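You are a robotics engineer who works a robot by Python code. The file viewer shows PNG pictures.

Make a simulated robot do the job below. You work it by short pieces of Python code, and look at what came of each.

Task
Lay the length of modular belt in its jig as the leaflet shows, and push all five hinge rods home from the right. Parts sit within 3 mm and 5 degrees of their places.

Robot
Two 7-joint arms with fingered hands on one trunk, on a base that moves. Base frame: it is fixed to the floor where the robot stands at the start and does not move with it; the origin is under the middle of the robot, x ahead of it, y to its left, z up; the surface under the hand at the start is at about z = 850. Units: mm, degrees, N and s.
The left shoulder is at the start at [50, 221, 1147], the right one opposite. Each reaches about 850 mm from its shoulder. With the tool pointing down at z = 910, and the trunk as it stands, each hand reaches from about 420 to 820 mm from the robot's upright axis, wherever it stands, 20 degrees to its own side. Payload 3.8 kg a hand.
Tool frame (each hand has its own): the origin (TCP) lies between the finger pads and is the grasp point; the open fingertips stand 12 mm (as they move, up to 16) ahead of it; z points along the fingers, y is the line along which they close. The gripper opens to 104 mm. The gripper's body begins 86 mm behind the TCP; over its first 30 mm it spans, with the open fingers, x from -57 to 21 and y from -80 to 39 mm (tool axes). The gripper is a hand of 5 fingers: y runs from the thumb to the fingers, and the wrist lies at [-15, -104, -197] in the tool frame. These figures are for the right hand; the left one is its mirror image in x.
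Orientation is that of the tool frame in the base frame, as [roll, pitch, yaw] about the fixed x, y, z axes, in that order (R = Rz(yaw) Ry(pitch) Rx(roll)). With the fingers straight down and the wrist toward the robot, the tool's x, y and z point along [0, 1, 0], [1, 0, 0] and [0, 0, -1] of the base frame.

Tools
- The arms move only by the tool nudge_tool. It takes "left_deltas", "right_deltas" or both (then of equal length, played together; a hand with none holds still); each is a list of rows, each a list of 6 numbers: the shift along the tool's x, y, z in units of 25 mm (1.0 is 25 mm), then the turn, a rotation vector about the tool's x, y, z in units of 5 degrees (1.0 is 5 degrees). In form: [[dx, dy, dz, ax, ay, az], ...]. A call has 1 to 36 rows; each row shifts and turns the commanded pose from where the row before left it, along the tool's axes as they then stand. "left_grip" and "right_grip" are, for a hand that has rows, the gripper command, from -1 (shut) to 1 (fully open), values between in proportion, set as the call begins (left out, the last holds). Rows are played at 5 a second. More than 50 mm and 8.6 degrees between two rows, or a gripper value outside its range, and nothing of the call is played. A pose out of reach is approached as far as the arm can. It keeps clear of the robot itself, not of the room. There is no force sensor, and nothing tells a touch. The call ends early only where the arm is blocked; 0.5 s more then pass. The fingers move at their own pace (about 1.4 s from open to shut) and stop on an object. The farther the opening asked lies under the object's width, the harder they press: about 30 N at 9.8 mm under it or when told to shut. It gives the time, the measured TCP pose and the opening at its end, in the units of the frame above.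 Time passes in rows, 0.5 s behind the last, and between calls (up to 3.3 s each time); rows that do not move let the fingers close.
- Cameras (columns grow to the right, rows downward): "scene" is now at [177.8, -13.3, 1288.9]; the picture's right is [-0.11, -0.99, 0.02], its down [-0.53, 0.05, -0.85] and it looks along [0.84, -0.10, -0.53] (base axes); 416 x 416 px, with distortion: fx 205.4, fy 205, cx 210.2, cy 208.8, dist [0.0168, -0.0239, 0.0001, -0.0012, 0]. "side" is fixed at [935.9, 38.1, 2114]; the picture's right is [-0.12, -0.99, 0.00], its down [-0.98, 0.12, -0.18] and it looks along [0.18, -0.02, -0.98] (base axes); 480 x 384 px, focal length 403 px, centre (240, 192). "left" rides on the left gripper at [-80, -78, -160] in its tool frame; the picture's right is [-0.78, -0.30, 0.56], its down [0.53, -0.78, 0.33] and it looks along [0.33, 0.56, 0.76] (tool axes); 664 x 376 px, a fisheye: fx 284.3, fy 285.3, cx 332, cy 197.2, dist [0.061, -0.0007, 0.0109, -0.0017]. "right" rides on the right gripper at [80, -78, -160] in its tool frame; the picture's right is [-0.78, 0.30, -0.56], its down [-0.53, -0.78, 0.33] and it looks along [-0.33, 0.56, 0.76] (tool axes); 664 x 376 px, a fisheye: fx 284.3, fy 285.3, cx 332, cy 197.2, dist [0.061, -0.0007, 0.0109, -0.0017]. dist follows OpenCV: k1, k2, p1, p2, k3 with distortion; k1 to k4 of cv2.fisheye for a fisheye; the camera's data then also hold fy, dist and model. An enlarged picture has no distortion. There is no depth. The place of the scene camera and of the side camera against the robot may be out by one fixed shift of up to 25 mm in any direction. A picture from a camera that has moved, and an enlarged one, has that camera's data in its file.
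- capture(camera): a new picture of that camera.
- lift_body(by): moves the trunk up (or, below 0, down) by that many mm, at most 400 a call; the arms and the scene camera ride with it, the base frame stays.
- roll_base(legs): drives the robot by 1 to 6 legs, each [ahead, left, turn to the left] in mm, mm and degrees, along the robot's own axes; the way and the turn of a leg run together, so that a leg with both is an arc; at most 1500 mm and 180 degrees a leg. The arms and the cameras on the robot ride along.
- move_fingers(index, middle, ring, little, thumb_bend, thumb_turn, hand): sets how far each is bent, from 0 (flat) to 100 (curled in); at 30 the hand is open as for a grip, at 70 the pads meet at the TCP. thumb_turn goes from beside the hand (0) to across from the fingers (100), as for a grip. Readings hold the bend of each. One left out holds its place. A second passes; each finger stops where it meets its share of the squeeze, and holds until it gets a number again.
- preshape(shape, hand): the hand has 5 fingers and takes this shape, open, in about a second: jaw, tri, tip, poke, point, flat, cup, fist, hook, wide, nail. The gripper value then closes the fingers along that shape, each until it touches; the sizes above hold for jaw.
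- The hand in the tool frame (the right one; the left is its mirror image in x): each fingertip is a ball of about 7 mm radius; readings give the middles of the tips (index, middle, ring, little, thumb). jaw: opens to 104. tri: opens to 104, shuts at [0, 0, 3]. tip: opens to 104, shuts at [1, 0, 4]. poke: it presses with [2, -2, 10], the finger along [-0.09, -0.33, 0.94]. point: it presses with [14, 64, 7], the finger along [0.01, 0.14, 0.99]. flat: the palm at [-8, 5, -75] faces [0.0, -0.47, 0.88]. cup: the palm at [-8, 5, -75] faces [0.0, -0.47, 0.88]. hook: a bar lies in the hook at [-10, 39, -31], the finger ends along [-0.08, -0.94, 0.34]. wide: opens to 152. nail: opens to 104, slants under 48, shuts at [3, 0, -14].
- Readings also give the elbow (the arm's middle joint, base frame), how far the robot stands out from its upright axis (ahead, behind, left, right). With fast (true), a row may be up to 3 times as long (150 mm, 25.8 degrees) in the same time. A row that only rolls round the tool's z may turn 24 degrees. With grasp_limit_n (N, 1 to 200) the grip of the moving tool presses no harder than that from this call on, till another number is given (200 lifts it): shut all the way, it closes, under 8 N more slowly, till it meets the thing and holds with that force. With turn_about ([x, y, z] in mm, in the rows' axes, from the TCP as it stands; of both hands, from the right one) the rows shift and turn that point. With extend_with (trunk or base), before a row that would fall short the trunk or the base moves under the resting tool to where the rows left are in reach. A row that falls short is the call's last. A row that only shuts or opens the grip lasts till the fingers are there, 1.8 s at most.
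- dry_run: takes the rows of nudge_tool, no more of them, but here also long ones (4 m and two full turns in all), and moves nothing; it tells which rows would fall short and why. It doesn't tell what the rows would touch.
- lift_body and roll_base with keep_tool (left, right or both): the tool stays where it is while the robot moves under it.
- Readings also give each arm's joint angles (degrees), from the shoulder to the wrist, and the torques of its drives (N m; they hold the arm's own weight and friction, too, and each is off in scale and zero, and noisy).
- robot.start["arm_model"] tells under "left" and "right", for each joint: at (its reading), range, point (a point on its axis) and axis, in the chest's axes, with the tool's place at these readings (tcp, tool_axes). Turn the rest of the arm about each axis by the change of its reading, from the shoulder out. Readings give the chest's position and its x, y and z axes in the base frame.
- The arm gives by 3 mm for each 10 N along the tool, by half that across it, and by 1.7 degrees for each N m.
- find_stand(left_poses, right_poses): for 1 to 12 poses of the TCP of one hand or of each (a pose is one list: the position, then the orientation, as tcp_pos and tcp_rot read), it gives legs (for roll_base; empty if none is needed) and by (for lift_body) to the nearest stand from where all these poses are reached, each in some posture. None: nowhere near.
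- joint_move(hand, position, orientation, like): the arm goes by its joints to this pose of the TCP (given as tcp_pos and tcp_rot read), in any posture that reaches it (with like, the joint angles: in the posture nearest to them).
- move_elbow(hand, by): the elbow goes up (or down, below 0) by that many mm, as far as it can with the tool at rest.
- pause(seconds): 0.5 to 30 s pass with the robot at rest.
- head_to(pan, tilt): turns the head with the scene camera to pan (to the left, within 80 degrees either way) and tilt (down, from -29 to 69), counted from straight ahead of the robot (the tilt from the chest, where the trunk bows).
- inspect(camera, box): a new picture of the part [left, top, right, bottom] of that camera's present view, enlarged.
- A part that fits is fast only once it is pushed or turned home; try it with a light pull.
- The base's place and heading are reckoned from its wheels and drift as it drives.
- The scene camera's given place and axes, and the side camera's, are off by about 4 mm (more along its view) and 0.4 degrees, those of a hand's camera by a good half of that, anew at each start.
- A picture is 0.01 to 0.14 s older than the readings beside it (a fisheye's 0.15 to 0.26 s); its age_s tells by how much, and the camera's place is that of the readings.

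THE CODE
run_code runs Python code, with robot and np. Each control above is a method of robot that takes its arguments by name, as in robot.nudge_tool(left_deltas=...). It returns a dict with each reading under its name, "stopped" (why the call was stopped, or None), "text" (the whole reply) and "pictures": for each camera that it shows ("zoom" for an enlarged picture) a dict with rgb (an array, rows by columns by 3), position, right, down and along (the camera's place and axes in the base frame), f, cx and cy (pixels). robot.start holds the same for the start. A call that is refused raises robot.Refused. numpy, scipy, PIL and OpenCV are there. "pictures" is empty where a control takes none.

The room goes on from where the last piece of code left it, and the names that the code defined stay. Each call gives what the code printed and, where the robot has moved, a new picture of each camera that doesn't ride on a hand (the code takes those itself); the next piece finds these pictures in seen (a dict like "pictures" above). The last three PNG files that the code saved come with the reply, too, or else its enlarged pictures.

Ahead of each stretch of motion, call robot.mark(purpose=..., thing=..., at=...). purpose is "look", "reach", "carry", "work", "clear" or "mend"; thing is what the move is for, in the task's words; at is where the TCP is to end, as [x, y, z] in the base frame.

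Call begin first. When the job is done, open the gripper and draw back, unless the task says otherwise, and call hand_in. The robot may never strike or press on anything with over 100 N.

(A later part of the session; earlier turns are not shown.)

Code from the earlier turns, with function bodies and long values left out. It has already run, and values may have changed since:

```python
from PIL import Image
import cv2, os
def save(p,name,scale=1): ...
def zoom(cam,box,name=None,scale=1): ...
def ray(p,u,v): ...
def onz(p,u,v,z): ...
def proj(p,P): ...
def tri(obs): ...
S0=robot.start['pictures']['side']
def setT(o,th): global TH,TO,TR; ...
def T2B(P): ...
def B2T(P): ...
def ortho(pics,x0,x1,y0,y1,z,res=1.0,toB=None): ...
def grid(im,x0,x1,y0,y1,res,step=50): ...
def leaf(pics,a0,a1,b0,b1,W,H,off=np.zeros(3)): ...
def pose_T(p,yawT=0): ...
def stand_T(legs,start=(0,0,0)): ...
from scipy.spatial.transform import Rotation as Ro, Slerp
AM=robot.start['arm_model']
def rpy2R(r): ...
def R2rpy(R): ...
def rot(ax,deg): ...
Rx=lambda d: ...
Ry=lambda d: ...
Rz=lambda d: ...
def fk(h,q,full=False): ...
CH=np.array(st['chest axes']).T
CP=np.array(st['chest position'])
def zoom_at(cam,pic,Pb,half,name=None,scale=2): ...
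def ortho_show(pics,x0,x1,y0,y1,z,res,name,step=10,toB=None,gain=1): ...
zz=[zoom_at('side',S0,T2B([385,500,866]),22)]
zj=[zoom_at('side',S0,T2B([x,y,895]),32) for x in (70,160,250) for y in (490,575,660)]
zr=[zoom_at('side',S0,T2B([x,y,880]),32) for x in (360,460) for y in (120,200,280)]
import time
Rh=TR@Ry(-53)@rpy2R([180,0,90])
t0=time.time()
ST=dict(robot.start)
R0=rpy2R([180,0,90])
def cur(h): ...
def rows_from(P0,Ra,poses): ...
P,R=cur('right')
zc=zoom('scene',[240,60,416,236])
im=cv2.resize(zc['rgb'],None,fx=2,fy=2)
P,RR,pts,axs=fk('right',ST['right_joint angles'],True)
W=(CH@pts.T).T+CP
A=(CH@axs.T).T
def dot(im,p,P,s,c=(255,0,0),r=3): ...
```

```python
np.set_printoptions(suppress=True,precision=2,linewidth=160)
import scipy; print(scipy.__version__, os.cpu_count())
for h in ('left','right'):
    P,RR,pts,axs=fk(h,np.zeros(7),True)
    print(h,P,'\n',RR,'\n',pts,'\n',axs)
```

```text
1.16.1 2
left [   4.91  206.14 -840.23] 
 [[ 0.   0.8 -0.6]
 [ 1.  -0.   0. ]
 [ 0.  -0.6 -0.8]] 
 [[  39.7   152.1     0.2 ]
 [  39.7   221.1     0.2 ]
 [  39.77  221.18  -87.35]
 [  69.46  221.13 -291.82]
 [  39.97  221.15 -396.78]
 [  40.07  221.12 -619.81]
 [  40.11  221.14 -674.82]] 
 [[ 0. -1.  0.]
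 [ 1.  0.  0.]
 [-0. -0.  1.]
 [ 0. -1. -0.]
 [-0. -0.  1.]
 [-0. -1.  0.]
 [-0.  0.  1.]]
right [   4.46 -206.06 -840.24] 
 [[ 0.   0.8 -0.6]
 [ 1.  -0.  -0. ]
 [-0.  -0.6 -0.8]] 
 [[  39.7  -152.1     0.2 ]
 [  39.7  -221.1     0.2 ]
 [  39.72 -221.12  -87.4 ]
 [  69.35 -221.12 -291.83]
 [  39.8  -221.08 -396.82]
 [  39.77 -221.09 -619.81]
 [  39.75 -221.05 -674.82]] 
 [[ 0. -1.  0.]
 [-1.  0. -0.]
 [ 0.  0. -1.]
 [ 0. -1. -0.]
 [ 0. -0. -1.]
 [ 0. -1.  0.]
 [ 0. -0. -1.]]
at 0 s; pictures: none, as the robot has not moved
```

```python
RT=np.array([[0,0.7986,-0.6018],[1,0,0],[0,-0.6018,-0.7986]]); RT=Ro.from_matrix(RT).as_matrix()
def vRy(a):
    a=np.radians(a); c,s=np.cos(a),np.sin(a); o=np.zeros_like(c); l=o+1
    return np.stack([np.stack([c,o,s],-1),np.stack([o,l,o],-1),np.stack([-s,o,c],-1)],-2)
def vRx(a):
    a=np.radians(a); c,s=np.cos(a),np.sin(a); o=np.zeros_like(c); l=o+1
    return np.stack([np.stack([l,o,o],-1),np.stack([o,c,-s],-1),np.stack([o,s,c],-1)],-2)
def vRz(a):
    a=np.radians(a); c,s=np.cos(a),np.sin(a); o=np.zeros_like(c); l=o+1
    return np.stack([np.stack([c,-s,o],-1),np.stack([s,c,o],-1),np.stack([o,o,l],-1)],-2)
LIM=np.array(AM['left']['range']); UP=np.array([29.7,0,-292.]); FO=np.array([-29.6,0,-328.]); SH=np.array([39.7,221.1,0.2])
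MY=np.diag([1,-1,1.]); MX=np.diag([-1,1,1.]); WT=np.array([15,-104.5,-197.2])
_q4=np.linspace(10.5,150,600); _d=np.linalg.norm(UP+vRy(-_q4)@FO,axis=1)
def wrap(a): return (a+180)%360-180
def ik_all(h,Pc,Rc,sw):
    "Pc,Rc in chest frame. sw: swivel (0 down, 90 out, 180 up). returns q[n,4,7]"
    if h=='right': Pc=MY@Pc; Rc=MY@Rc@MX
    W=Pc+Rc@WT; v=W-SH; d=np.linalg.norm(v)
    if d>_d.max()-1 or d<_d.min(): return None
    q4=np.interp(-d,-_d,_q4); w0=UP+vRy(np.array(-q4))@FO
    a=w0/d; e=UP-a*(UP@a); e/=np.linalg.norm(e); F0=np.stack([a,e,np.cross(a,e)],1)
    n=v/d; dn=np.array([0,0,-1.])-n*(-n[2]); dn/=np.linalg.norm(dn); out=np.cross(n,dn)
    s=np.radians(sw); E=np.cos(s)[:,None]*dn+np.sin(s)[:,None]*out
    F=np.stack([np.tile(n,(len(s),1)),E,np.cross(n,E)],2); Rs=F@F0.T
    # Rs=Ry(a)Rx(b)Rz(c)
    b=np.degrees(np.arcsin(np.clip(-Rs[:,1,2],-1,1))); A=np.degrees(np.arctan2(Rs[:,0,2],Rs[:,2,2])); c=np.degrees(np.arctan2(Rs[:,1,0],Rs[:,1,1]))
    Rw=np.swapaxes(Rs@vRy(np.array(-q4)),1,2)@Rc@RT.T
    be=np.degrees(np.arccos(np.clip(Rw[:,2,2],-1,1))); al=np.degrees(np.arctan2(Rw[:,1,2],Rw[:,0,2])); ga=np.degrees(np.arctan2(Rw[:,2,1],-Rw[:,2,0]))
    Q=[]
    for sh in ((-A,b,c),(wrap(-A+180),wrap(180-b),wrap(c+180))):
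        for wr in ((al,-be,ga),(wrap(al+180),be,wrap(ga+180))):
            Q.append(np.stack([*sh,np.full(len(s),q4),*wr],1))
    return np.stack(Q,1)
def body_pts(h,Q):
    "spheres of the arm in the chest frame: Q[n,7] -> pts[n,m,3], radii[m]"
    Rs=vRy(-Q[:,0])@vRx(Q[:,1])@vRz(Q[:,2]); Re=Rs@vRy(-Q[:,3]); R5=Re@vRz(Q[:,4]); R7=R5@vRy(-Q[:,5])@vRz(Q[:,6])@RT
    E=SH+Rs@UP; W=E+Re@FO; P=W-R7@WT; pts=[];rad=[]
    for t in (0.3,0.5,0.7,0.85): pts.append(SH+Rs@np.array([0,0,-292*t])); rad.append(58)
    pts.append(E); rad.append(62)
    for k in (290,250,210,170): pts.append(W+R5@np.array([0,0,k])); rad.append(52)
    for k,o in ((130,-15),(95,-28),(60,-42),(30,-50),(0,-55)): pts.append(W+R5@np.array([0,o,k])); rad.append(44)
    for o in (0,-28): pts.append(W+R5@np.array([0,o,0])); rad.append(38)
    for k in (30,60,85): pts.append(W+R7@(k*np.array([0,.602,.799]))); rad.append(44)
    for p,r in (((-80,-78,-160),26),((-45,-78,-160),14),((15,-20,-100),42),((0,10,-75),30),((35,10,-75),28),((0,-38,-65),22)): pts.append(P+R7@np.array(p,float)); rad.append(r)
    pts=np.stack(pts,1)
    if h=='right': pts=pts@MY; E=E@MY; W=W@MY
    return pts,np.array(rad,float),E,W
for h in ('left','right'):
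    P,R=cur(h); Q=ik_all(h,CH.T@(P-CP),CH.T@R,np.arange(0,181,5.))
    q=np.array(ST[h+'_joint angles']); i=np.abs(Q-q).sum(2); k=np.unravel_index(i.argmin(),i.shape); print(h,k[0]*5,Q[k],q)
LEAF=dict(x0=137,z0=852,x1=289,z1=1126,xb=335,y0=708,y1=1132)
def clear(pts,rad):
    "pts in T frame"
    x,y,z=pts[...,0],pts[...,1],pts[...,2]
    tri_=[np.array([132,850.]),np.array([288,1128.]),np.array([300,1122.]),np.array([335,850.])]
    q=np.stack([x,z],-1); dm=np.full(x.shape,1e9); ins=np.ones(x.shape,bool)
    for a,b in zip(tri_,tri_[1:]+tri_[:1]):
        t=np.clip(((q-a)@(b-a))/((b-a)@(b-a)),0,1); dm=np.minimum(dm,np.linalg.norm(q-a-t[...,None]*(b-a),axis=-1))
        ins&=((b-a)[0]*(q-a)[...,1]-(b-a)[1]*(q-a)[...,0])<0
    dm=np.where(ins,0,dm); dy=np.maximum(0,np.maximum(706-y,y-1134)); dl=np.hypot(dm,dy)-rad
    dw=np.minimum(1240-y,625-x)-rad
    dt=np.hypot(np.maximum(0,z-880),np.maximum(0,-5-x))-rad
    return dl.min(-1),dw.min(-1),dt.min(-1)
CHS={0:(np.array([12.4,0,1152.4]),8.1)}
def chestT(stand,by=0):
    cp,pit=CHS[by]; Rb=Rz(stand[2]); return Rb@cp+np.array([stand[0],stand[1],0]),Rb@Ry(pit)
SW=np.arange(0,200,5.)
def evalpose(h,stand,P,R,by=0,sw=SW):
    cp,cr=chestT(stand,by); Q=ik_all(h,cr.T@(np.array(P,float)-cp),cr.T@R,sw)
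    if Q is None: return None
    Qf=Q.reshape(-1,7); jm=np.minimum(Qf-LIM[:,0],LIM[:,1]-Qf).min(1)
    pts,rad,E,W=body_pts(h,Qf); dl,dw,dt=clear(pts@cr.T+cp,rad)
    ds=(np.hypot(np.maximum(0,pts[:,4:,0]-130),np.maximum(0,np.abs(pts[:,4:,1])-150))-rad[4:]).min(1)
    return dict(Q=Qf,jm=jm,dl=dl,dw=dw,dt=dt,ds=ds,sw=np.repeat(sw,4),br=np.tile(np.arange(4),len(sw)),E=E@cr.T+cp)
def best(h,stand,P,R,by=0,swmax=200):
    e=evalpose(h,stand,P,R,by)
    if e is None: return -99,None
    sc=np.minimum.reduce([e['jm']*4,e['dl'],e['dw'],e['dt']+20,e['ds']+20]); sc=np.where(e['sw']<=swmax,sc,-99); i=sc.argmax()
    return sc[i],{k:v[i] for k,v in e.items()}
def Rtool(psi,tilt=0,roll=0): return Rz(psi)@Ry(tilt)@Rx(roll)@R0
for n,P,psi in (('WL3',[430,1025,880],-17),('WL4',[540,985,880],-17),('WS2',[538,1100,880],15),('WL2',[485,813,880],53),('BS1',[380,815,895],80)):
    res=[]
    for h in ('left','right'):
      for dpsi in (0,180):
        b=[]
        for hd,x in ((0,-100),(-30,-140),(30,-150),(60,-200),(-60,-200)):
          for y in range(350,900,75):
            s,e=best(h,(x,y,hd),P,Rtool(psi+dpsi))
            if e: b.append((round(s),x,y,hd,e['sw'],e['Q'].round(0)))
        b.sort(key=lambda t:-t[0]); print(n,h,psi+dpsi,b[:2])
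```

```text
left 55 [  67.51   52.29  -27.59  122.25   59.87 -107.51   43.94] [  67.6   51.5  -27.5  121.9   59.3 -108.    43.7]
right 60 [  74.95   48.33  -41.84  108.83 -124.77   97.35 -138.22] [  75.4   48.3  -42.1  108.4 -124.6   97.3 -138.4]
WL3 left -17 [(-10, -100, 500, 0, np.float64(170.0), array([ -39.,  143.,  -24.,   77., -131.,  -37.,  -98.])), (-10, -100, 575, 0, np.float64(155.0), array([ -29.,  139.,  -15.,   92., -148.,  -21.,  -88.]))]
WL3 left 163 [(60, -200, 725, -60, np.float64(170.0), array([ -6., 120., -71.,  68., -23.,  83., -27.])), (60, -200, 800, -60, np.float64(185.0), array([152.,  49., 119.,  76.,  -6.,  79., -29.]))]
WL3 right -17 [(-18, -100, 875, 0, np.float64(160.0), array([ 127.,  -26., -138.,   70.,  -78.,   56.,  -73.])), (-18, -150, 800, 30, np.float64(160.0), array([ 128.,   -4., -151.,   77.,  -76.,   57.,  -65.]))]
WL3 right 163 [(34, -200, 875, 60, np.float64(160.0), array([-47., 138.,  -9.,  64.,   8.,  82.,  37.])), (18, -200, 800, 60, np.float64(155.0), array([-59., 141.,   7.,  49.,   6.,  86.,  46.]))]
WL4 left -17 [(37, -140, 575, -30, np.float64(195.0), array([ 139.,   39.,  126.,   77., -100.,  -46., -103.])), (37, -140, 650, -30, np.float64(195.0), array([ 140.,   29.,  130.,   89.,  -93.,  -41., -107.]))]
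WL4 left 163 []
WL4 right -17 [(45, -200, 875, 60, np.float64(145.0), array([-25., 132., -11.,  94., -97.,  46., -71.])), (41, -200, 800, 60, np.float64(145.0), array([-39., 137.,   4.,  84., -91.,  51., -73.]))]
WL4 right 163 []
WS2 left 15 [(47, -140, 725, -30, np.float64(180.0), array([151.,  34., 135.,  94., -92., -11., -91.])), (47, -200, 875, -60, np.float64(170.0), array([  -0.,  135.,  -75.,  100.,  -32.,   -2., -153.]))]
WS2 left 195 []
WS2 right 15 [(40, -200, 875, 60, np.float64(130.0), array([ -38.,  125.,   13.,   85., -104.,   40., -100.])), (34, -200, 800, 60, np.float64(135.0), array([ -52.,  135.,   23.,   72.,  -94.,   41., -103.]))]
WS2 right 195 []
WL2 left 53 [(58, -200, 425, -60, np.float64(195.0), array([ -16.,  131.,  -88.,   93., -130.,   -6.,  -17.])), (57, -200, 350, -60, np.float64(195.0), array([  -6.,  122., -101.,   80., -134.,  -12.,  -18.]))]
WL2 left 233 [(27, -140, 575, -30, np.float64(175.0), array([-49., 140., -23.,  59.,  22.,  86.,  30.])), (27, -140, 650, -30, np.float64(160.0), array([-46., 139.,  -9.,  66.,  11.,  78.,  42.]))]
WL2 right 53 [(37, -100, 875, 0, np.float64(130.0), array([ 121.,   27., -136.,   87.,  -50.,   23.,  160.])), (37, -150, 500, 30, np.float64(130.0), array([ 109.,   10., -129.,   53.,  -68.,   32., -163.]))]
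WL2 right 233 [(3, -150, 875, 30, np.float64(130.0), array([ 114.,   32., -139.,   59.,  -61.,  102.,  -10.])), (3, -200, 725, 60, np.float64(130.0), array([-59., 127.,  28.,  55., -56., 102.,  -7.]))]
BS1 left 80 [(-1, -100, 350, 0, np.float64(140.0), array([-28., 136.,   4., 105., -98.,  61., -56.])), (-1, -100, 425, 0, np.float64(140.0), array([-32., 141.,  13., 110., -95.,  67., -47.]))]
BS1 left 260 [(-20, -100, 350, 0, np.float64(130.0), array([ -55.,  125.,   25.,   55.,  162.,  -87., -125.])), (-20, -100, 425, 0, np.float64(120.0), array([ -51.,  121.,   32.,   72.,  154.,  -77., -112.]))]
BS1 right 80 [(-26, -100, 500, 0, np.float64(50.0), array([  76.,  -29.,  -58.,   37., -121.,   63.,  155.])), (-26, -100, 575, 0, np.float64(10.0), array([  52.,  -27.,  -31.,   64., -153.,   84.,  146.]))]
BS1 right 260 [(-4, -100, 800, 0, np.float64(165.0), array([ 128.,  -23., -145.,   66.,  -42.,   89.,  -24.])), (-4, -100, 875, 0, np.float64(165.0), array([ 133.,  -13., -148.,   81.,  -45.,   81.,  -24.]))]
at 0 s; pictures: none, as the robot has not moved
```

```python
def probe(ix,iy,hd):
    o=np.array([75.*ix,75.*iy,0]); Rb=Rz(hd); L=[];Rr=[]
    for sgn,lst in ((1,L),(-1,Rr)):
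        S=CP*[1,0,1]+CH@(SH*[1,sgn,1])
        for az,el in ((0,0),(70,0),(-25,0),(20,-60),(30,45),(100,-40)):
            d=Rz(az*sgn)@Ry(-el)@[1,0,0]; W=S+d*600
            R=Rz(az*sgn)@Ry(-53-el+20)@R0; P=W-R@(WT*[sgn,1,1])
            lst.append([*(o+Rb@P),*R2rpy(Rb@R)])
    r=robot.find_stand(left_poses=L,right_poses=Rr)
    return None if r.get('legs') is None else (r['legs'],r['by'])
cands=[]
for ix in range(5,16):
    for iy in range(0,10):
        t=B2T([75*ix,75*iy,0])
        if -290<t[0]<-50 and 430<t[1]<900: cands.append((round(t[0]),round(t[1]),ix,iy))
cands.sort(); 
for hd in (-60,-90,-120,-30,0):
    out=[]
    for x,y,ix,iy in cands:
        r=probe(ix,iy,hd)
        ok=r is not None and abs(r[0][0][0]-75*ix)<1 and abs(r[0][0][1]-75*iy)<1 and r[1]==0
        out.append(f"({x},{y}){'OK' if ok else '--' if r is None else '??'}")
    print(hd+58,' '.join(out))
zl=zoom('scene',[135,125,185,190],'a.png',2)
```

```text
-2 (-279,796)-- (-271,526)-- (-255,693)-- (-239,860)-- (-231,589)-- (-215,756)-- (-207,486)-- (-191,653)-- (-175,820)-- (-167,550)-- (-151,717)-- (-143,446)-- (-136,884)-- (-128,613)-- (-112,780)-- (-104,510)-- (-88,677)-- (-72,844)-- (-64,574)--
-32 (-279,796)-- (-271,526)-- (-255,693)-- (-239,860)-- (-231,589)-- (-215,756)-- (-207,486)-- (-191,653)-- (-175,820)-- (-167,550)-- (-151,717)-- (-143,446)-- (-136,884)-- (-128,613)-- (-112,780)-- (-104,510)-- (-88,677)-- (-72,844)-- (-64,574)--
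-62 (-279,796)-- (-271,526)-- (-255,693)-- (-239,860)-- (-231,589)-- (-215,756)-- (-207,486)-- (-191,653)-- (-175,820)-- (-167,550)-- (-151,717)-- (-143,446)-- (-136,884)-- (-128,613)-- (-112,780)-- (-104,510)-- (-88,677)-- (-72,844)-- (-64,574)--
28 (-279,796)-- (-271,526)-- (-255,693)-- (-239,860)-- (-231,589)-- (-215,756)-- (-207,486)-- (-191,653)-- (-175,820)-- (-167,550)-- (-151,717)-- (-143,446)-- (-136,884)-- (-128,613)-- (-112,780)-- (-104,510)-- (-88,677)-- (-72,844)-- (-64,574)--
58 (-279,796)-- (-271,526)-- (-255,693)-- (-239,860)-- (-231,589)-- (-215,756)-- (-207,486)-- (-191,653)-- (-175,820)-- (-167,550)-- (-151,717)-- (-143,446)-- (-136,884)-- (-128,613)-- (-112,780)-- (-104,510)-- (-88,677)-- (-72,844)-- (-64,574)--
at 0 s; pictures: scene, side, a.png
```

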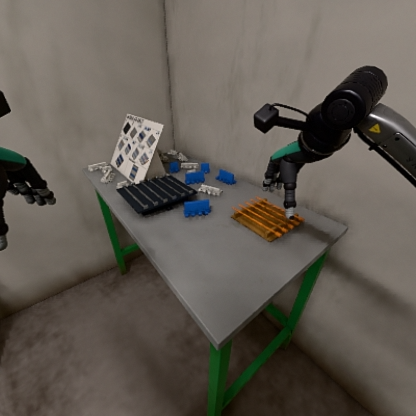

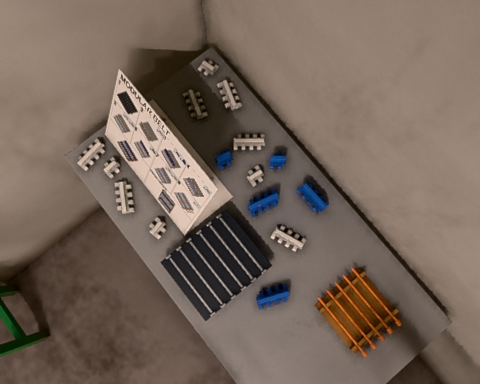

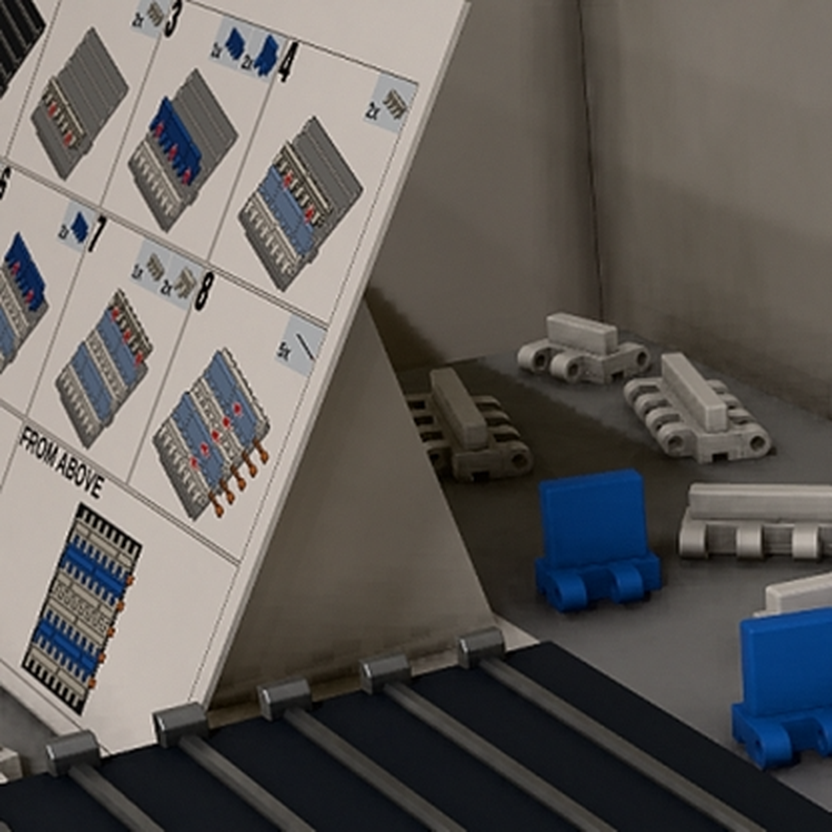

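```python
def probe(ix,iy,hd,D=585,dirs=((0,0),(60,0),(-20,0),(20,-45),(30,35))):
    o=np.array([75.*ix,75.*iy,0]); Rb=Rz(hd); L=[];Rr=[]
    for sgn,lst in ((1,L),(-1,Rr)):
        S=CP*[1,0,1]+CH@(SH*[1,sgn,1])
        for az,el in dirs:
            d=Rz(az*sgn)@Ry(-el)@[1,0,0]; W=S+d*D
            R=Rz(az*sgn)@Ry(-53-el+20)@R0; P=W-R@(WT*[sgn,1,1])
            lst.append([*(o+Rb@P),*R2rpy(Rb@R)])
    r=robot.find_stand(left_poses=L,right_poses=Rr)
    return None if r.get('legs') is None else (r['legs'],r['by'])
for D in (560,585,600): print(D,probe(0,0,0,D),probe(-2,2,0,D),probe(10,6,-60,D),probe(10,6,-90,D),probe(10,6,-120,D))
for hd in (-60,-90,-120,-30,0):
    out=[]
    for x,y,ix,iy in cands:
        r=probe(ix,iy,hd)
        ok=r is not None and abs(r[0][0][0]-75*ix)<1 and abs(r[0][0][1]-75*iy)<1 and r[1]==0
        out.append(f"({x},{y}){'OK' if ok else '--' if r is None else '??'}")
    print(hd+58,' '.join(out))
```

```text
560 ([[75.0, 0.0, 0.0]], 0.0) ([[75.0, 150.0, 0.0]], 0.0) ([[825.0, 375.0, 0.0], [0.0, 0.0, -60.0]], 0.0) ([[675.0, 300.0, 0.0], [0.0, 0.0, -90.0]], 0.0) ([[600.0, 300.0, 0.0], [0.0, 0.0, -90.0]], 0.0)
585 ([[75.0, 0.0, 0.0]], 0.0) ([[75.0, 150.0, 0.0]], 0.0) ([[825.0, 375.0, 0.0], [0.0, 0.0, -60.0]], 0.0) ([[750.0, 375.0, 0.0], [0.0, 0.0, -90.0]], 0.0) ([[675.0, 300.0, 0.0], [0.0, 0.0, -90.0]], 0.0)
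600 ([[75.0, 0.0, 0.0]], 0.0) ([[150.0, 150.0, 0.0]], 0.0) ([[825.0, 375.0, 0.0], [0.0, 0.0, -60.0]], 0.0) ([[750.0, 300.0, 0.0], [0.0, 0.0, -60.0]], 0.0) ([[675.0, 300.0, 0.0], [0.0, 0.0, -90.0]], 0.0)
-2 (-279,796)?? (-271,526)?? (-255,693)?? (-239,860)?? (-231,589)?? (-215,756)?? (-207,486)?? (-191,653)?? (-175,820)?? (-167,550)?? (-151,717)?? (-143,446)OK (-136,884)-- (-128,613)OK (-112,780)OK (-104,510)OK (-88,677)OK (-72,844)-- (-64,574)--
-32 (-279,796)?? (-271,526)?? (-255,693)?? (-239,860)?? (-231,589)?? (-215,756)?? (-207,486)?? (-191,653)?? (-175,820)OK (-167,550)OK (-151,717)OK (-143,446)OK (-136,884)-- (-128,613)OK (-112,780)-- (-104,510)-- (-88,677)-- (-72,844)-- (-64,574)--
-62 (-279,796)?? (-271,526)?? (-255,693)?? (-239,860)?? (-231,589)?? (-215,756)?? (-207,486)-- (-191,653)-- (-175,820)-- (-167,550)-- (-151,717)-- (-143,446)-- (-136,884)-- (-128,613)-- (-112,780)-- (-104,510)-- (-88,677)-- (-72,844)-- (-64,574)--
28 (-279,796)?? (-271,526)?? (-255,693)?? (-239,860)OK (-231,589)?? (-215,756)?? (-207,486)?? (-191,653)?? (-175,820)OK (-167,550)?? (-151,717)OK (-143,446)OK (-136,884)-- (-128,613)OK (-112,780)-- (-104,510)-- (-88,677)-- (-72,844)-- (-64,574)--
58 (-279,796)?? (-271,526)?? (-255,693)?? (-239,860)OK (-231,589)?? (-215,756)?? (-207,486)?? (-191,653)?? (-175,820)OK (-167,550)OK (-151,717)OK (-143,446)OK (-136,884)-- (-128,613)-- (-112,780)-- (-104,510)-- (-88,677)-- (-72,844)-- (-64,574)--
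at 0 s; pictures: scene, side
```

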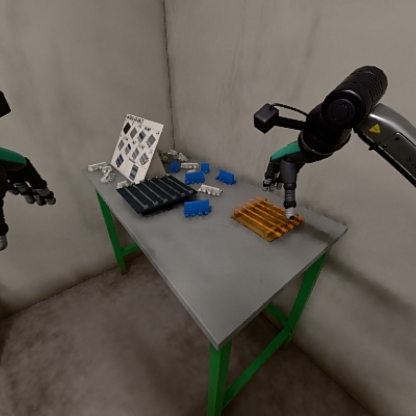

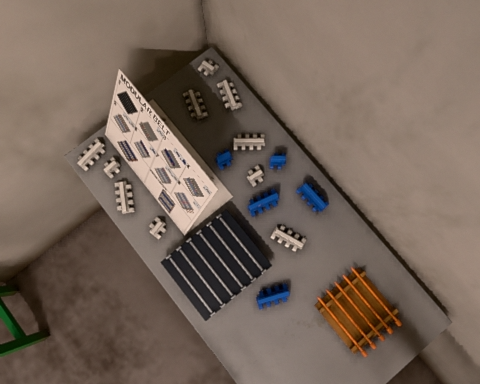

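```python
def dpoly(q,poly):
    poly=[np.array(p,float) for p in poly]; dm=np.full(q.shape[:-1],1e9); ins=np.ones(q.shape[:-1],bool)
    for a,b in zip(poly,poly[1:]+poly[:1]):
        t=np.clip(((q-a)@(b-a))/((b-a)@(b-a)),0,1); dm=np.minimum(dm,np.linalg.norm(q-a-t[...,None]*(b-a),axis=-1))
        ins&=((b-a)[0]*(q-a)[...,1]-(b-a)[1]*(q-a)[...,0])<0
    return np.where(ins,0,dm)
def dleaf(pts):
    x,y,z=pts[...,0],pts[...,1],pts[...,2]; q=np.stack([x,z],-1)
    d1=np.hypot(dpoly(q,[(132,850),(287,1127),(295,1123),(141,850)]),np.maximum(0,np.maximum(706-y,y-1134)))
    d2=np.hypot(dpoly(q,[(140,850),(236,1020),(328,850)]),np.maximum(0,np.minimum(np.abs(y-790),np.abs(y-1050))-15))
    return np.minimum(d1,d2)
def clear(pts,rad):
    x,y,z=pts[...,0],pts[...,1],pts[...,2]
    dl=dleaf(pts)-rad; dw=np.minimum(1240-y,625-x)-rad
    dt=np.hypot(np.maximum(0,z-880),np.maximum(0,-5-x))-rad
    return dl.min(-1),dw.min(-1),dt.min(-1)
MODS=dict(WL1=(385,500,22),WL2=(485,813,53),WL3=(428,1020,-17),WL4=(537,980,-17),WL5=(66,917,-28),WL6=(63,1095,-80),WS1=(429,714,88),WS2=(537,1098,15),WS3=(89,777,-78),WS4=(89,1020,-88),
 BL1=(235,398,70),BL2=(393,633,75),BL3=(522,550,0),BS1=(383,815,80),BS2=(512,706,50))
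STANDS=[(x,y,hd) for hd,xm in ((0,-100),(-30,-135),(30,-135),(60,-150),(-60,-150)) for x in (xm,-200,-270,-340,-410) for y in range(150,851,100) if not (y<330 and x>-300)]
SW=np.arange(20,200,10.)
t0=time.time(); RES={}
for n,(x,y,psi) in MODS.items():
    z=880 if n[0]=='W' else 898
    for h in ('left','right'):
        for dp in (0,180):
            ps=wrap(psi+dp); b=[]
            for s in STANDS:
                e=evalpose(h,s,[x,y,z],Rtool(ps),0,SW)
                if e is None: continue
                sc=np.minimum.reduce([e['jm']*4,e['dl'],e['dw'],e['dt']+30,e['ds']+20])
                nat=np.where((e['sw']<=100)&(e['br']<2),sc,-99); b.append((s,nat.max(),sc.max(),e['sw'][sc.argmax()]))
            RES[n,h,ps]=b
            if b:
                bn=max(b,key=lambda t:t[1]); ba=max(b,key=lambda t:t[2])
                if ba[2]>10: print(n,h,ps,'nat',bn[0],round(bn[1]),'n>25:',sum(t[1]>25 for t in b),'| any',ba[0],round(ba[2]),ba[3])
print(time.time()-t0)
```

```text
WL1 left 22 nat (-410, 550, -30) 73 n>25: 41 | any (-410, 550, -30) 73 20.0
WL1 left -158 nat (-270, 450, -30) 34 n>25: 2 | any (-150, 350, -60) 73 130.0
WL1 right 22 nat (-340, 750, 30) 73 n>25: 93 | any (-340, 750, 30) 73 90.0
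WL1 right -158 nat (-150, 350, 60) 65 n>25: 6 | any (-150, 550, 60) 73 110.0
WL2 left 53 nat (-150, 350, -60) -8 n>25: 0 | any (-150, 350, -60) 69 190.0
WL2 left -127 nat (-135, 650, -30) -27 n>25: 0 | any (-200, 650, -60) 27 190.0
WL2 right 53 nat (-150, 450, 60) 73 n>25: 34 | any (-150, 450, 60) 73 70.0
WL3 left -17 nat (-100, 650, 0) -31 n>25: 0 | any (-150, 750, -60) 17 190.0
WL3 left 163 nat (-135, 850, -30) -13 n>25: 0 | any (-200, 750, -60) 63 190.0
WL3 right 163 nat (-150, 850, 60) -18 n>25: 0 | any (-200, 850, 60) 31 150.0
WL4 left -17 nat (-100, 850, 0) -15 n>25: 0 | any (-150, 850, -60) 40 150.0
WL4 right -17 nat (-150, 650, 60) 3 n>25: 0 | any (-150, 850, 60) 48 130.0
WL5 left -28 nat (-410, 350, 30) 59 n>25: 88 | any (-340, 250, 0) 59 100.0
WL5 left 152 nat (-410, 250, -30) 32 n>25: 8 | any (-410, 250, -30) 32 110.0
WL5 right -28 nat (-410, 850, 0) 66 n>25: 12 | any (-340, 450, 60) 71 130.0
WL5 right 152 nat (-340, 550, 30) 40 n>25: 32 | any (-340, 550, 30) 40 60.0
WL6 left 100 nat (-150, 350, 60) 46 n>25: 70 | any (-150, 350, 60) 46 20.0
WL6 right 100 nat (-410, 550, 60) 55 n>25: 24 | any (-410, 550, 60) 55 60.0
WS1 left 88 nat (-340, 250, -60) 73 n>25: 7 | any (-340, 250, -60) 73 20.0
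WS1 left -92 nat (-135, 750, -30) -20 n>25: 0 | any (-150, 750, -60) 64 190.0
WS1 right 88 nat (-340, 650, 60) 73 n>25: 45 | any (-340, 650, 60) 73 90.0
WS1 right -92 nat (-135, 850, 30) 20 n>25: 0 | any (-150, 850, 60) 64 190.0
WS2 left 15 nat (-135, 850, -30) -17 n>25: 0 | any (-200, 850, -60) 48 170.0
WS2 right 15 nat (-150, 850, 60) -16 n>25: 0 | any (-200, 850, 60) 41 130.0
WS3 left -78 nat (-410, 450, 30) 29 n>25: 83 | any (-410, 450, 30) 29 20.0
WS3 left 102 nat (-410, 250, 30) 22 n>25: 0 | any (-410, 250, 30) 22 20.0
WS3 right -78 nat (-340, 650, 60) 16 n>25: 0 | any (-200, 450, 60) 50 120.0
WS3 right 102 nat (-410, 250, 60) 33 n>25: 66 | any (-410, 250, 60) 33 60.0
WS4 left -88 nat (-410, 750, 30) 30 n>25: 50 | any (-410, 750, 30) 30 20.0
WS4 left 92 nat (-200, 350, 60) 32 n>25: 76 | any (-200, 350, 60) 32 20.0
WS4 right -88 nat (-340, 850, 60) 18 n>25: 0 | any (-340, 650, 60) 37 130.0
WS4 right 92 nat (-410, 450, 60) 31 n>25: 31 | any (-410, 450, 60) 31 60.0
BL1 left 70 nat (-410, 150, 0) 87 n>25: 14 | any (-340, 150, -30) 91 110.0
BL1 left -110 nat (-340, 350, 0) 91 n>25: 40 | any (-340, 350, 0) 91 60.0
BL1 right 70 nat (-410, 850, 30) 91 n>25: 99 | any (-410, 850, 30) 91 80.0
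BL1 right -110 nat (-270, 850, -30) 66 n>25: 13 | any (-410, 650, 60) 91 120.0
BL2 left 75 nat (-410, 350, -30) 91 n>25: 21 | any (-410, 350, -30) 91 50.0
BL2 left -105 nat (-135, 650, -30) -13 n>25: 0 | any (-270, 350, -60) 42 190.0
BL2 right 75 nat (-340, 250, 60) 91 n>25: 69 | any (-340, 250, 60) 91 20.0
BL2 right -105 nat (-270, 850, 30) 23 n>25: 0 | any (-150, 550, 60) 74 130.0
BL3 left 0 nat (-340, 250, -60) 63 n>25: 12 | any (-410, 450, -60) 63 110.0
BL3 right 0 nat (-270, 450, 60) 63 n>25: 54 | any (-270, 450, 60) 63 90.0
BS1 left 80 nat (-340, 250, -60) 24 n>25: 0 | any (-270, 650, -60) 24 180.0
BS1 left -100 nat (-135, 850, -30) -15 n>25: 0 | any (-150, 450, -60) 26 180.0
BS1 right -100 nat (-150, 750, 60) 9 n>25: 0 | any (-150, 850, 60) 47 130.0
BS2 left 50 nat (-340, 350, -60) 54 n>25: 3 | any (-270, 550, -60) 76 190.0
BS2 right 50 nat (-135, 350, 30) 52 n>25: 43 | any (-135, 350, 30) 52 100.0
19.822707653045654
at 0 s; pictures: none, as the robot has not moved
```

```python
def natscore(h,s,P,R,swr=(30,100),brs=(0,1)):
    e=evalpose(h,s,P,R,0,np.arange(swr[0],swr[1]+1,10.))
    if e is None: return -99,None
    sc=np.minimum.reduce([e['jm']*4,e['dl'],e['dw'],e['dt']+30,e['ds']+20]); sc=np.where(np.isin(e['br'],brs),sc,-99); i=sc.argmax()
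    return sc[i],(e['sw'][i],e['Q'][i].round(0))
ROWX=[68+38.3*i for i in range(6)]
for h in ('right','left'):
  for s in STANDS:
    ok=[]
    for i,x in enumerate(ROWX):
        m=min(natscore(h,s,[x,y,z],Rtool(0))[0] for y in (501,640) for z in (930,1000))
        ok.append(m>15)
    picks=[n+f'({ps:.0f})' for (n,hh,ps),b in RES.items() if hh==h for t in b if t[0]==s and t[1]>22]
    if sum(ok)>=3 and len(picks)>=5: print(h,s,''.join(str(i+1) if o else '.' for i,o in enumerate(ok)),' '.join(picks))
```

```text
right (-200, 550, 0) ...456 WL1(22) WS3(102) BL1(70) BL2(75) BL3(0)
right (-270, 750, 0) ...456 WL1(22) WL5(152) WS3(102) WS4(92) BL1(70) BL2(75)
right (-270, 850, 0) ...456 WL1(22) WL5(152) WL6(100) WS3(102) WS4(92) BL1(70) BL1(-110) BL2(75)
right (-340, 750, 0) .23456 WL1(22) WL5(-28) WL5(152) WS3(102) WS4(92) BL1(70) BL1(-110)
right (-340, 850, 0) .23456 WL1(22) WL5(-28) WL5(152) WL6(100) WS3(102) WS4(92) BL1(70) BL1(-110)
right (-410, 850, 0) 123456 WL5(-28) WL5(152) WL6(100) WS3(102) WS4(92)
right (-135, 850, -30) ...456 WL1(22) WS3(102) BL1(70) BL1(-110) BL2(75)
right (-200, 850, -30) ..3456 WL1(22) WL5(152) WS3(102) WS4(92) BL1(70) BL1(-110)
right (-200, 350, 30) ...456 WL1(22) WS3(102) BL1(70) BL2(75) BL3(0)
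right (-270, 450, 30) ...456 WL1(22) WS3(102) BL1(70) BL2(75) BL3(0)
right (-340, 550, 30) ...456 WL1(22) WL5(152) WS3(102) WS4(92) BL1(70) BL2(75)
right (-340, 850, 30) ...456 WL1(22) WL5(152) WL6(100) WS3(102) WS4(92) BL1(70) BL2(75)
right (-410, 650, 30) ..3456 WL1(22) WL5(-28) WL5(152) WS3(102) WS4(92) BL1(70) BL1(-110)
right (-410, 750, 30) ..3456 WL1(22) WL5(-28) WL5(152) WL6(100) WS3(102) WS4(92) BL1(70) BL1(-110)
right (-410, 850, 30) ..3456 WL1(22) WL5(-28) WL5(152) WL6(100) WS3(102) WS4(92) BL1(70) BL1(-110)
right (-340, 350, 60) ...456 WL1(22) WS3(102) BL1(70) BL2(75) BL3(0)
right (-410, 450, 60) ...456 WL1(22) WL5(-28) WL5(152) WS3(102) WS4(92) BL1(70) BL2(75)
right (-410, 550, 60) ...456 WL1(22) WL5(-28) WL5(152) WL6(100) WS3(102) WS4(92) BL1(70) BL2(75) BL3(0)
right (-410, 650, 60) ...456 WL1(22) WL5(-28) WL5(152) WL6(100) WS3(102) WS4(92) BL1(70) BL2(75) BL3(0)
right (-410, 750, 60) ...456 WL1(22) WL5(-28) WL5(152) WL6(100) WS3(102) WS4(92) BL1(70) BL2(75)
right (-410, 850, 60) ..3456 WL1(22) WL5(152) WL6(100) WS3(102) WS4(92) BL1(-110)
left (-340, 550, 0) 123... WL5(-28) WL6(100) WS3(-78) WS4(-88) WS4(92)
left (-340, 650, 0) 123... WL5(-28) WL6(100) WS3(-78) WS4(-88) WS4(92)
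left (-410, 350, 0) 123... WL5(-28) WL5(152) WL6(100) WS3(-78) WS4(92) BL1(70)
left (-410, 550, 0) 123... WL5(-28) WL6(100) WS3(-78) WS4(-88) WS4(92)
left (-410, 650, 0) 123... WL5(-28) WL6(100) WS3(-78) WS4(-88) WS4(92)
left (-270, 550, 30) 123... WL5(-28) WL6(100) WS3(-78) WS4(-88) WS4(92)
at 0 s; pictures: none, as the robot has not moved
```

```python
CHS[200]=(np.array([0,0,1352.]),3.0); CHS[100]=(np.array([5,0,1252.]),6.0)
def probe2(ix,iy,hd,by,D=560,dirs=((0,0),(60,0),(-20,0),(20,-50),(20,55))):
    o=np.array([75.*ix,75.*iy,0]); Rb=Rz(hd); L=[];Rr=[]
    for sgn,lst in ((1,L),(-1,Rr)):
        S=CHS[by][0]+Ry(CHS[by][1])@(SH*[1,sgn,1])
        for az,el in dirs:
            d=Rz(az*sgn)@Ry(-el)@[1,0,0]; W=S+d*D
            R=Rz(az*sgn)@Ry(-53-el+20)@R0; P=W-R@(WT*[sgn,1,1])
            lst.append([*(o+Rb@P),*R2rpy(Rb@R)])
    r=robot.find_stand(left_poses=L,right_poses=Rr)
    return None if r.get('legs') is None else (r['legs'],r['by'])
for by in (100,200):
  for hd in (-60,-90,-120,-30,0):
    out=[]
    for x,y,ix,iy in cands:
        r=probe2(ix,iy,hd,by,600)
        if r is not None:
            s=stand_T(r[0]); out.append((int(s[0][0]),int(s[0][1]),s[1],r[1]))
    print(by,hd+58,sorted(set(out))[-6:])
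```

```text
100 -2 [(-175, 820, -2, 100.0), (-167, 550, -2, 100.0), (-151, 717, -2, 100.0)]
100 -32 [(-215, 756, -32, 100.0), (-207, 486, -32, 100.0), (-191, 653, -32, 100.0)]
100 -62 [(-191, 653, -32, 100.0)]
100 28 []
100 58 [(-239, 860, 58, 100.0), (-191, 653, 58, 100.0), (-175, 820, 73, 100.0)]
200 -2 []
200 -32 []
200 -62 []
200 28 []
200 58 [(-239, 860, 58, 200.0)]
at 0 s; pictures: scene, side
```

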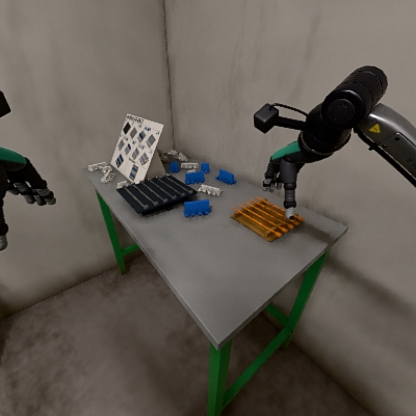

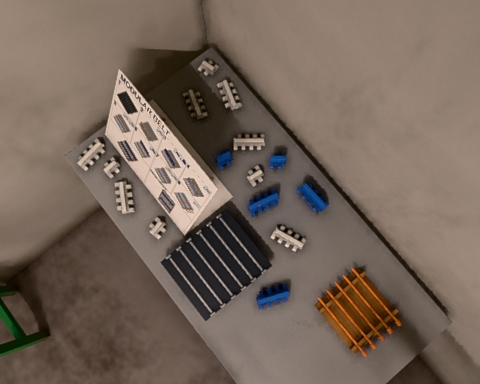

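```python
XM={0:{0:-100,30:-135,60:-150},100:{0:-150,30:-190,60:-195},200:{0:-190,30:-230,60:-240}}
def natscore(h,s,P,R,swr=(30,100),brs=(0,1),by=0):
    e=evalpose(h,s,P,R,by,np.arange(swr[0],swr[1]+1,10.))
    if e is None: return -99,None
    sc=np.minimum.reduce([e['jm']*4,e['dl'],e['dw'],e['dt']+30,e['ds']+20]); sc=np.where(np.isin(e['br'],brs),sc,-99); i=sc.argmax()
    return sc[i],(int(e['sw'][i]),e['Q'][i].round(0))
for by in (100,200):
    SS=[(x,y,hd) for hd in (0,-30,30,60,-60) for x in (XM[by][abs(hd)],-280,-340) for y in range(350,851,100)]
    print('BY',by)
    for n,h,ps in (('WL3','left',163),('WL3','left',-17),('WL3','right',163),('WL4','left',-17),('WL4','right',-17),('WS2','left',15),('WS2','right',15),('BS1','left',80),('BS1','right',80),('BS1','left',-100),('BS1','right',-100),('WL2','right',53)):
        x,y,_=MODS[n]; z=880 if n[0]=='W' else 898; out=[]
        for swm in (100,130):
            b=[(natscore(h,s,[x,y,z],Rtool(ps),(30,swm),(0,1,2,3),by),s) for s in SS]; b.sort(key=lambda t:-t[0][0]); out.append((round(b[0][0][0]),b[0][1],b[0][0][1]))
        print(n,h,ps,out)
    for h in ('right','left'):
      for s in SS:
        ok=[min(natscore(h,s,[x,y,z],Rtool(0),by=by)[0] for y in (501,620) for z in (930,1000))>15 for x in ROWX]
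        if sum(ok)>=5:
            picks=[f'{n}({wrap(p+dp)})' for n,(x,y,p) in MODS.items() for dp in (0,180) if natscore(h,s,[x,y,880 if n[0]=='W' else 898],Rtool(p+dp),by=by)[0]>22]
            if len(picks)>=6: print(h,s,''.join(str(i+1) if o else '.' for i,o in enumerate(ok)),' '.join(picks))
```

```text
BY 100
WL3 left 163 [(12, (-195, 850, -60), (100, array([ 118.,  104., -135.,   72.,  100., -102., -168.]))), (46, (-195, 750, -60), (130, array([  59.,  103., -101.,   65.,  -61.,   89.,   -6.])))]
WL3 left -17 [(-30, (-280, 850, 0), (100, array([  84.,   24., -101.,   47.,  -94.,   34., -169.]))), (2, (-195, 850, -60), (130, array([  62.,  130., -111.,  115., -163.,   13.,  -86.])))]
WL3 right 163 [(6, (-195, 850, 60), (100, array([  77.,   61.,  -93.,   50.,  129.,  -87., -122.]))), (37, (-195, 850, 60), (120, array([  94.,   58., -125.,   50.,  148.,  -82., -128.])))]
WL4 left -17 [(-16, (-195, 850, -60), (100, array([ 100.,  121., -120.,   94.,   65.,  -30.,   32.]))), (39, (-195, 850, -60), (130, array([  52.,  114.,  -96.,   94., -119.,   11., -120.])))]
WL4 right -17 [(23, (-195, 850, 60), (100, array([ 76.,  75., -94.,  85.,  47., -70., 103.]))), (45, (-195, 750, 60), (120, array([ 100.,   52., -130.,   67., -114.,   63.,  -72.])))]
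WS2 left 15 [(-22, (-195, 850, -60), (100, array([ 100.,  128., -119.,   91.,   50.,  -40.,   64.]))), (29, (-195, 850, -60), (130, array([  62.,  119., -107.,   91., -129.,   24.,  -92.])))]
WS2 right 15 [(17, (-195, 850, 60), (100, array([ 81.,  64., -98.,  73.,  50., -51.,  76.]))), (41, (-195, 850, 60), (110, array([  94.,   62., -117.,   73.,   56.,  -47.,   80.])))]
BS1 left 80 [(6, (-195, 850, -60), (100, array([  86.,   83., -104.,  106., -108.,  103.,  -14.]))), (24, (-195, 750, -60), (120, array([  12.,  106.,  -44.,  116., -104.,   84.,  -16.])))]
BS1 right 80 [(2, (-195, 650, 60), (100, array([  99.,   95., -118.,  108.,  -92.,   29.,  170.]))), (2, (-340, 750, 60), (110, array([ 46.,  93., -70.,  75., -40.,  39., 114.])))]
BS1 left -100 [(2, (-195, 850, -60), (100, array([  95.,  112., -115.,  105.,  122.,  -44.,  -69.]))), (26, (-195, 850, -60), (120, array([ 48., 110., -82., 105., -32.,  34.,  94.])))]
BS1 right -100 [(23, (-195, 750, 60), (100, array([  85.,   75., -102.,   94.,  -95.,  105.,    0.]))), (47, (-195, 850, 60), (130, array([-22., 113., -14., 106., -81.,  80.,  -5.])))]
WL2 right 53 [(73, (-195, 550, 60), (90, array([  58.,   70.,  -70.,   81., -117.,   38., -153.]))), (73, (-195, 550, 60), (90, array([  58.,   70.,  -70.,   81., -117.,   38., -153.])))]
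right (-340, 750, 0) .23456 WL1(22) WL5(-28) WL5(152) WS3(-78) WS3(102) WS4(92) BL1(70) BL1(-110)
right (-340, 850, 0) .23456 WL5(-28) WL5(152) WL6(100) WS3(-78) WS3(102) WS4(92) BL1(-110)
right (-190, 850, -30) .23456 WL1(22) WL5(152) WS3(-78) WS3(102) WS4(92) BL1(70) BL1(-110)
right (-190, 350, 30) .23456 WL1(22) WS3(102) BL1(70) BL1(-110) BL2(75) BL3(0)
left (-280, 550, 0) .23456 WL5(-28) WL6(100) WS3(-78) WS4(-88) WS4(92) BL1(-110)
left (-280, 650, 0) 123456 WL5(-28) WL5(152) WL6(100) WS3(-78) WS4(-88) WS4(92)
left (-340, 350, 0) 123456 WL1(22) WL5(-28) WL5(152) WL6(100) WS3(-78) WS4(92) BL1(70) BL1(-110)
left (-340, 550, 0) 123456 WL5(-28) WL5(152) WL6(100) WS3(-78) WS4(-88) WS4(92)
left (-340, 650, 0) 123456 WL5(-28) WL5(152) WL6(100) WS3(-78) WS4(-88) WS4(92)
left (-340, 650, -30) .23456 WL1(22) WL5(-28) WL5(152) WL6(100) WS3(-78) WS4(-88) WS4(92) BL1(-110)
left (-190, 350, 30) .23456 WL1(22) WL5(-28) WL5(152) WL6(100) WS3(-78) WS4(92) BL1(-110)
left (-190, 450, 30) .23456 WL5(-28) WL5(152) WL6(100) WS3(-78) WS4(-88) WS4(92)
left (-280, 550, 30) 12345. WL5(-28) WL5(152) WL6(100) WS3(-78) WS4(-88) WS4(92)
BY 200
WL3 left 163 [(18, (-240, 850, -60), (100, array([ 27.,  65., -45.,  25., -88.,  98.,  -8.]))), (38, (-240, 850, -60), (130, array([ 43.,  68., -89.,  25., -59.,  92., -10.])))]
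WL3 left -17 [(-30, (-230, 750, -30), (100, array([  -1.,   74.,  -26.,   78., -114.,   21., -162.]))), (0, (-280, 850, -60), (130, array([  90.,  109., -140.,   83., -154.,    7.,  -97.])))]
WL3 right 163 [(-99, (-190, 350, 0), None), (-99, (-190, 350, 0), None)]
WL4 left -17 [(-6, (-240, 850, -60), (100, array([-42.,  66.,  20.,  66.,  73., -22.,  17.]))), (29, (-240, 850, -60), (130, array([ -59.,   82.,   11.,   66.,  -91.,    7., -153.])))]
WL4 right -17 [(14, (-240, 850, 60), (100, array([ 55.,  58., -80.,  54.,  44., -56.,  96.]))), (39, (-240, 850, 60), (130, array([  80.,   54., -128.,   54., -115.,   45.,  -75.])))]
WS2 left 15 [(-12, (-240, 850, -60), (100, array([ -49.,   61.,   28.,   63., -131.,   31., -122.]))), (14, (-240, 850, -60), (120, array([ -61.,   71.,   23.,   63., -126.,   23., -108.])))]
WS2 right 15 [(6, (-240, 850, 60), (100, array([ 62.,  43., -87.,  33.,  58., -35.,  58.]))), (21, (-240, 850, 60), (130, array([  74.,   41., -124.,   33.,  -98.,   27., -116.])))]
BS1 left 80 [(7, (-240, 850, -60), (100, array([  48.,   70.,  -76.,   83., -117.,   94.,  -22.]))), (24, (-280, 650, -60), (130, array([  12.,   94.,  -60.,   87., -110.,   68.,  -31.])))]
BS1 right 80 [(2, (-240, 850, 60), (100, array([-61.,  61.,  34.,  89., -62.,  36., 111.]))), (2, (-240, 750, 60), (130, array([-23.,  95., -26.,  90.,  -9.,  15.,  88.])))]
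BS1 left -100 [(9, (-240, 850, -60), (100, array([-37.,  72.,  11.,  80., 124., -45., -83.]))), (26, (-280, 750, -60), (120, array([ -53.,   79.,   15.,   65.,  152.,  -52., -108.])))]
BS1 right -100 [(13, (-240, 750, 60), (100, array([  58.,   62.,  -84.,   69., -104.,   97.,  -11.]))), (43, (-240, 850, 60), (120, array([  82.,   76., -122.,   82.,  -95.,   83.,  -11.])))]
WL2 right 53 [(45, (-280, 650, 60), (100, array([ 46.,  62., -70.,  48., -74.,  24., 156.]))), (61, (-240, 750, 60), (120, array([ 38.,  82., -78.,  71., -56.,  12., 148.])))]
right (-280, 750, 0) .23456 WL1(22) WL5(-28) WL5(152) WS3(-78) WS3(102) WS4(92) BL1(70) BL1(-110)
right (-280, 850, 0) .23456 WL5(-28) WL5(152) WL6(100) WS3(-78) WS3(102) WS4(92) BL1(70) BL1(-110)
right (-340, 850, 0) 123456 WL5(-28) WL5(152) WL6(100) WS3(-78) WS3(102) WS4(92)
right (-230, 450, 30) .23456 WL1(22) WS3(102) BL1(70) BL1(-110) BL2(75) BL3(0)
right (-280, 350, 60) .23456 WL1(22) WS3(102) BL1(70) BL1(-110) BL2(75) BL3(0)
left (-190, 650, 0) .23456 WL5(-28) WL5(152) WL6(100) WS3(-78) WS4(-88) WS4(92)
left (-280, 350, 0) .23456 WL1(22) WL5(-28) WL5(152) WL6(100) WS3(-78) WS4(92) BL1(70) BL1(-110)
left (-280, 450, 0) .23456 WL1(22) WL5(-28) WL5(152) WL6(100) WS3(-78) WS4(92) BL1(-110)
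left (-280, 550, 0) 123456 WL5(-28) WL5(152) WL6(100) WS3(-78) WS4(-88) WS4(92)
left (-280, 650, 0) 123456 WL5(-28) WL5(152) WL6(100) WS3(-78) WS4(-88) WS4(92)
left (-340, 350, 0) 123456 WL5(-28) WL5(152) WL6(100) WS3(-78) WS4(92) BL1(70)
left (-340, 550, 0) 123456 WL5(-28) WL5(152) WL6(100) WS3(-78) WS4(-88) WS4(92)
left (-280, 650, -30) .23456 WL1(22) WL5(-28) WL5(152) WL6(100) WS3(-78) WS4(-88) WS4(92) BL1(-110) BL2(75)
left (-280, 750, -30) 123456 WL5(-28) WL5(152) WL6(100) WS3(-78) WS4(-88) WS4(92)
left (-340, 650, -30) 123456 WL5(-28) WL5(152) WL6(100) WS3(-78) WS4(-88) WS4(92)
left (-340, 750, -30) 123456 WL5(-28) WL5(152) WL6(100) WS3(-78) WS4(-88) WS4(92)
left (-240, 850, -60) 123456 WL1(22) WL5(152) WS3(-78) WS4(92) BL1(-110) BL2(-105)
left (-340, 750, -60) .23456 WL1(22) WL5(152) WL6(100) WS3(-78) WS4(-88) WS4(92) BL1(-110) BL2(75)
at 0 s; pictures: none, as the robot has not moved
```

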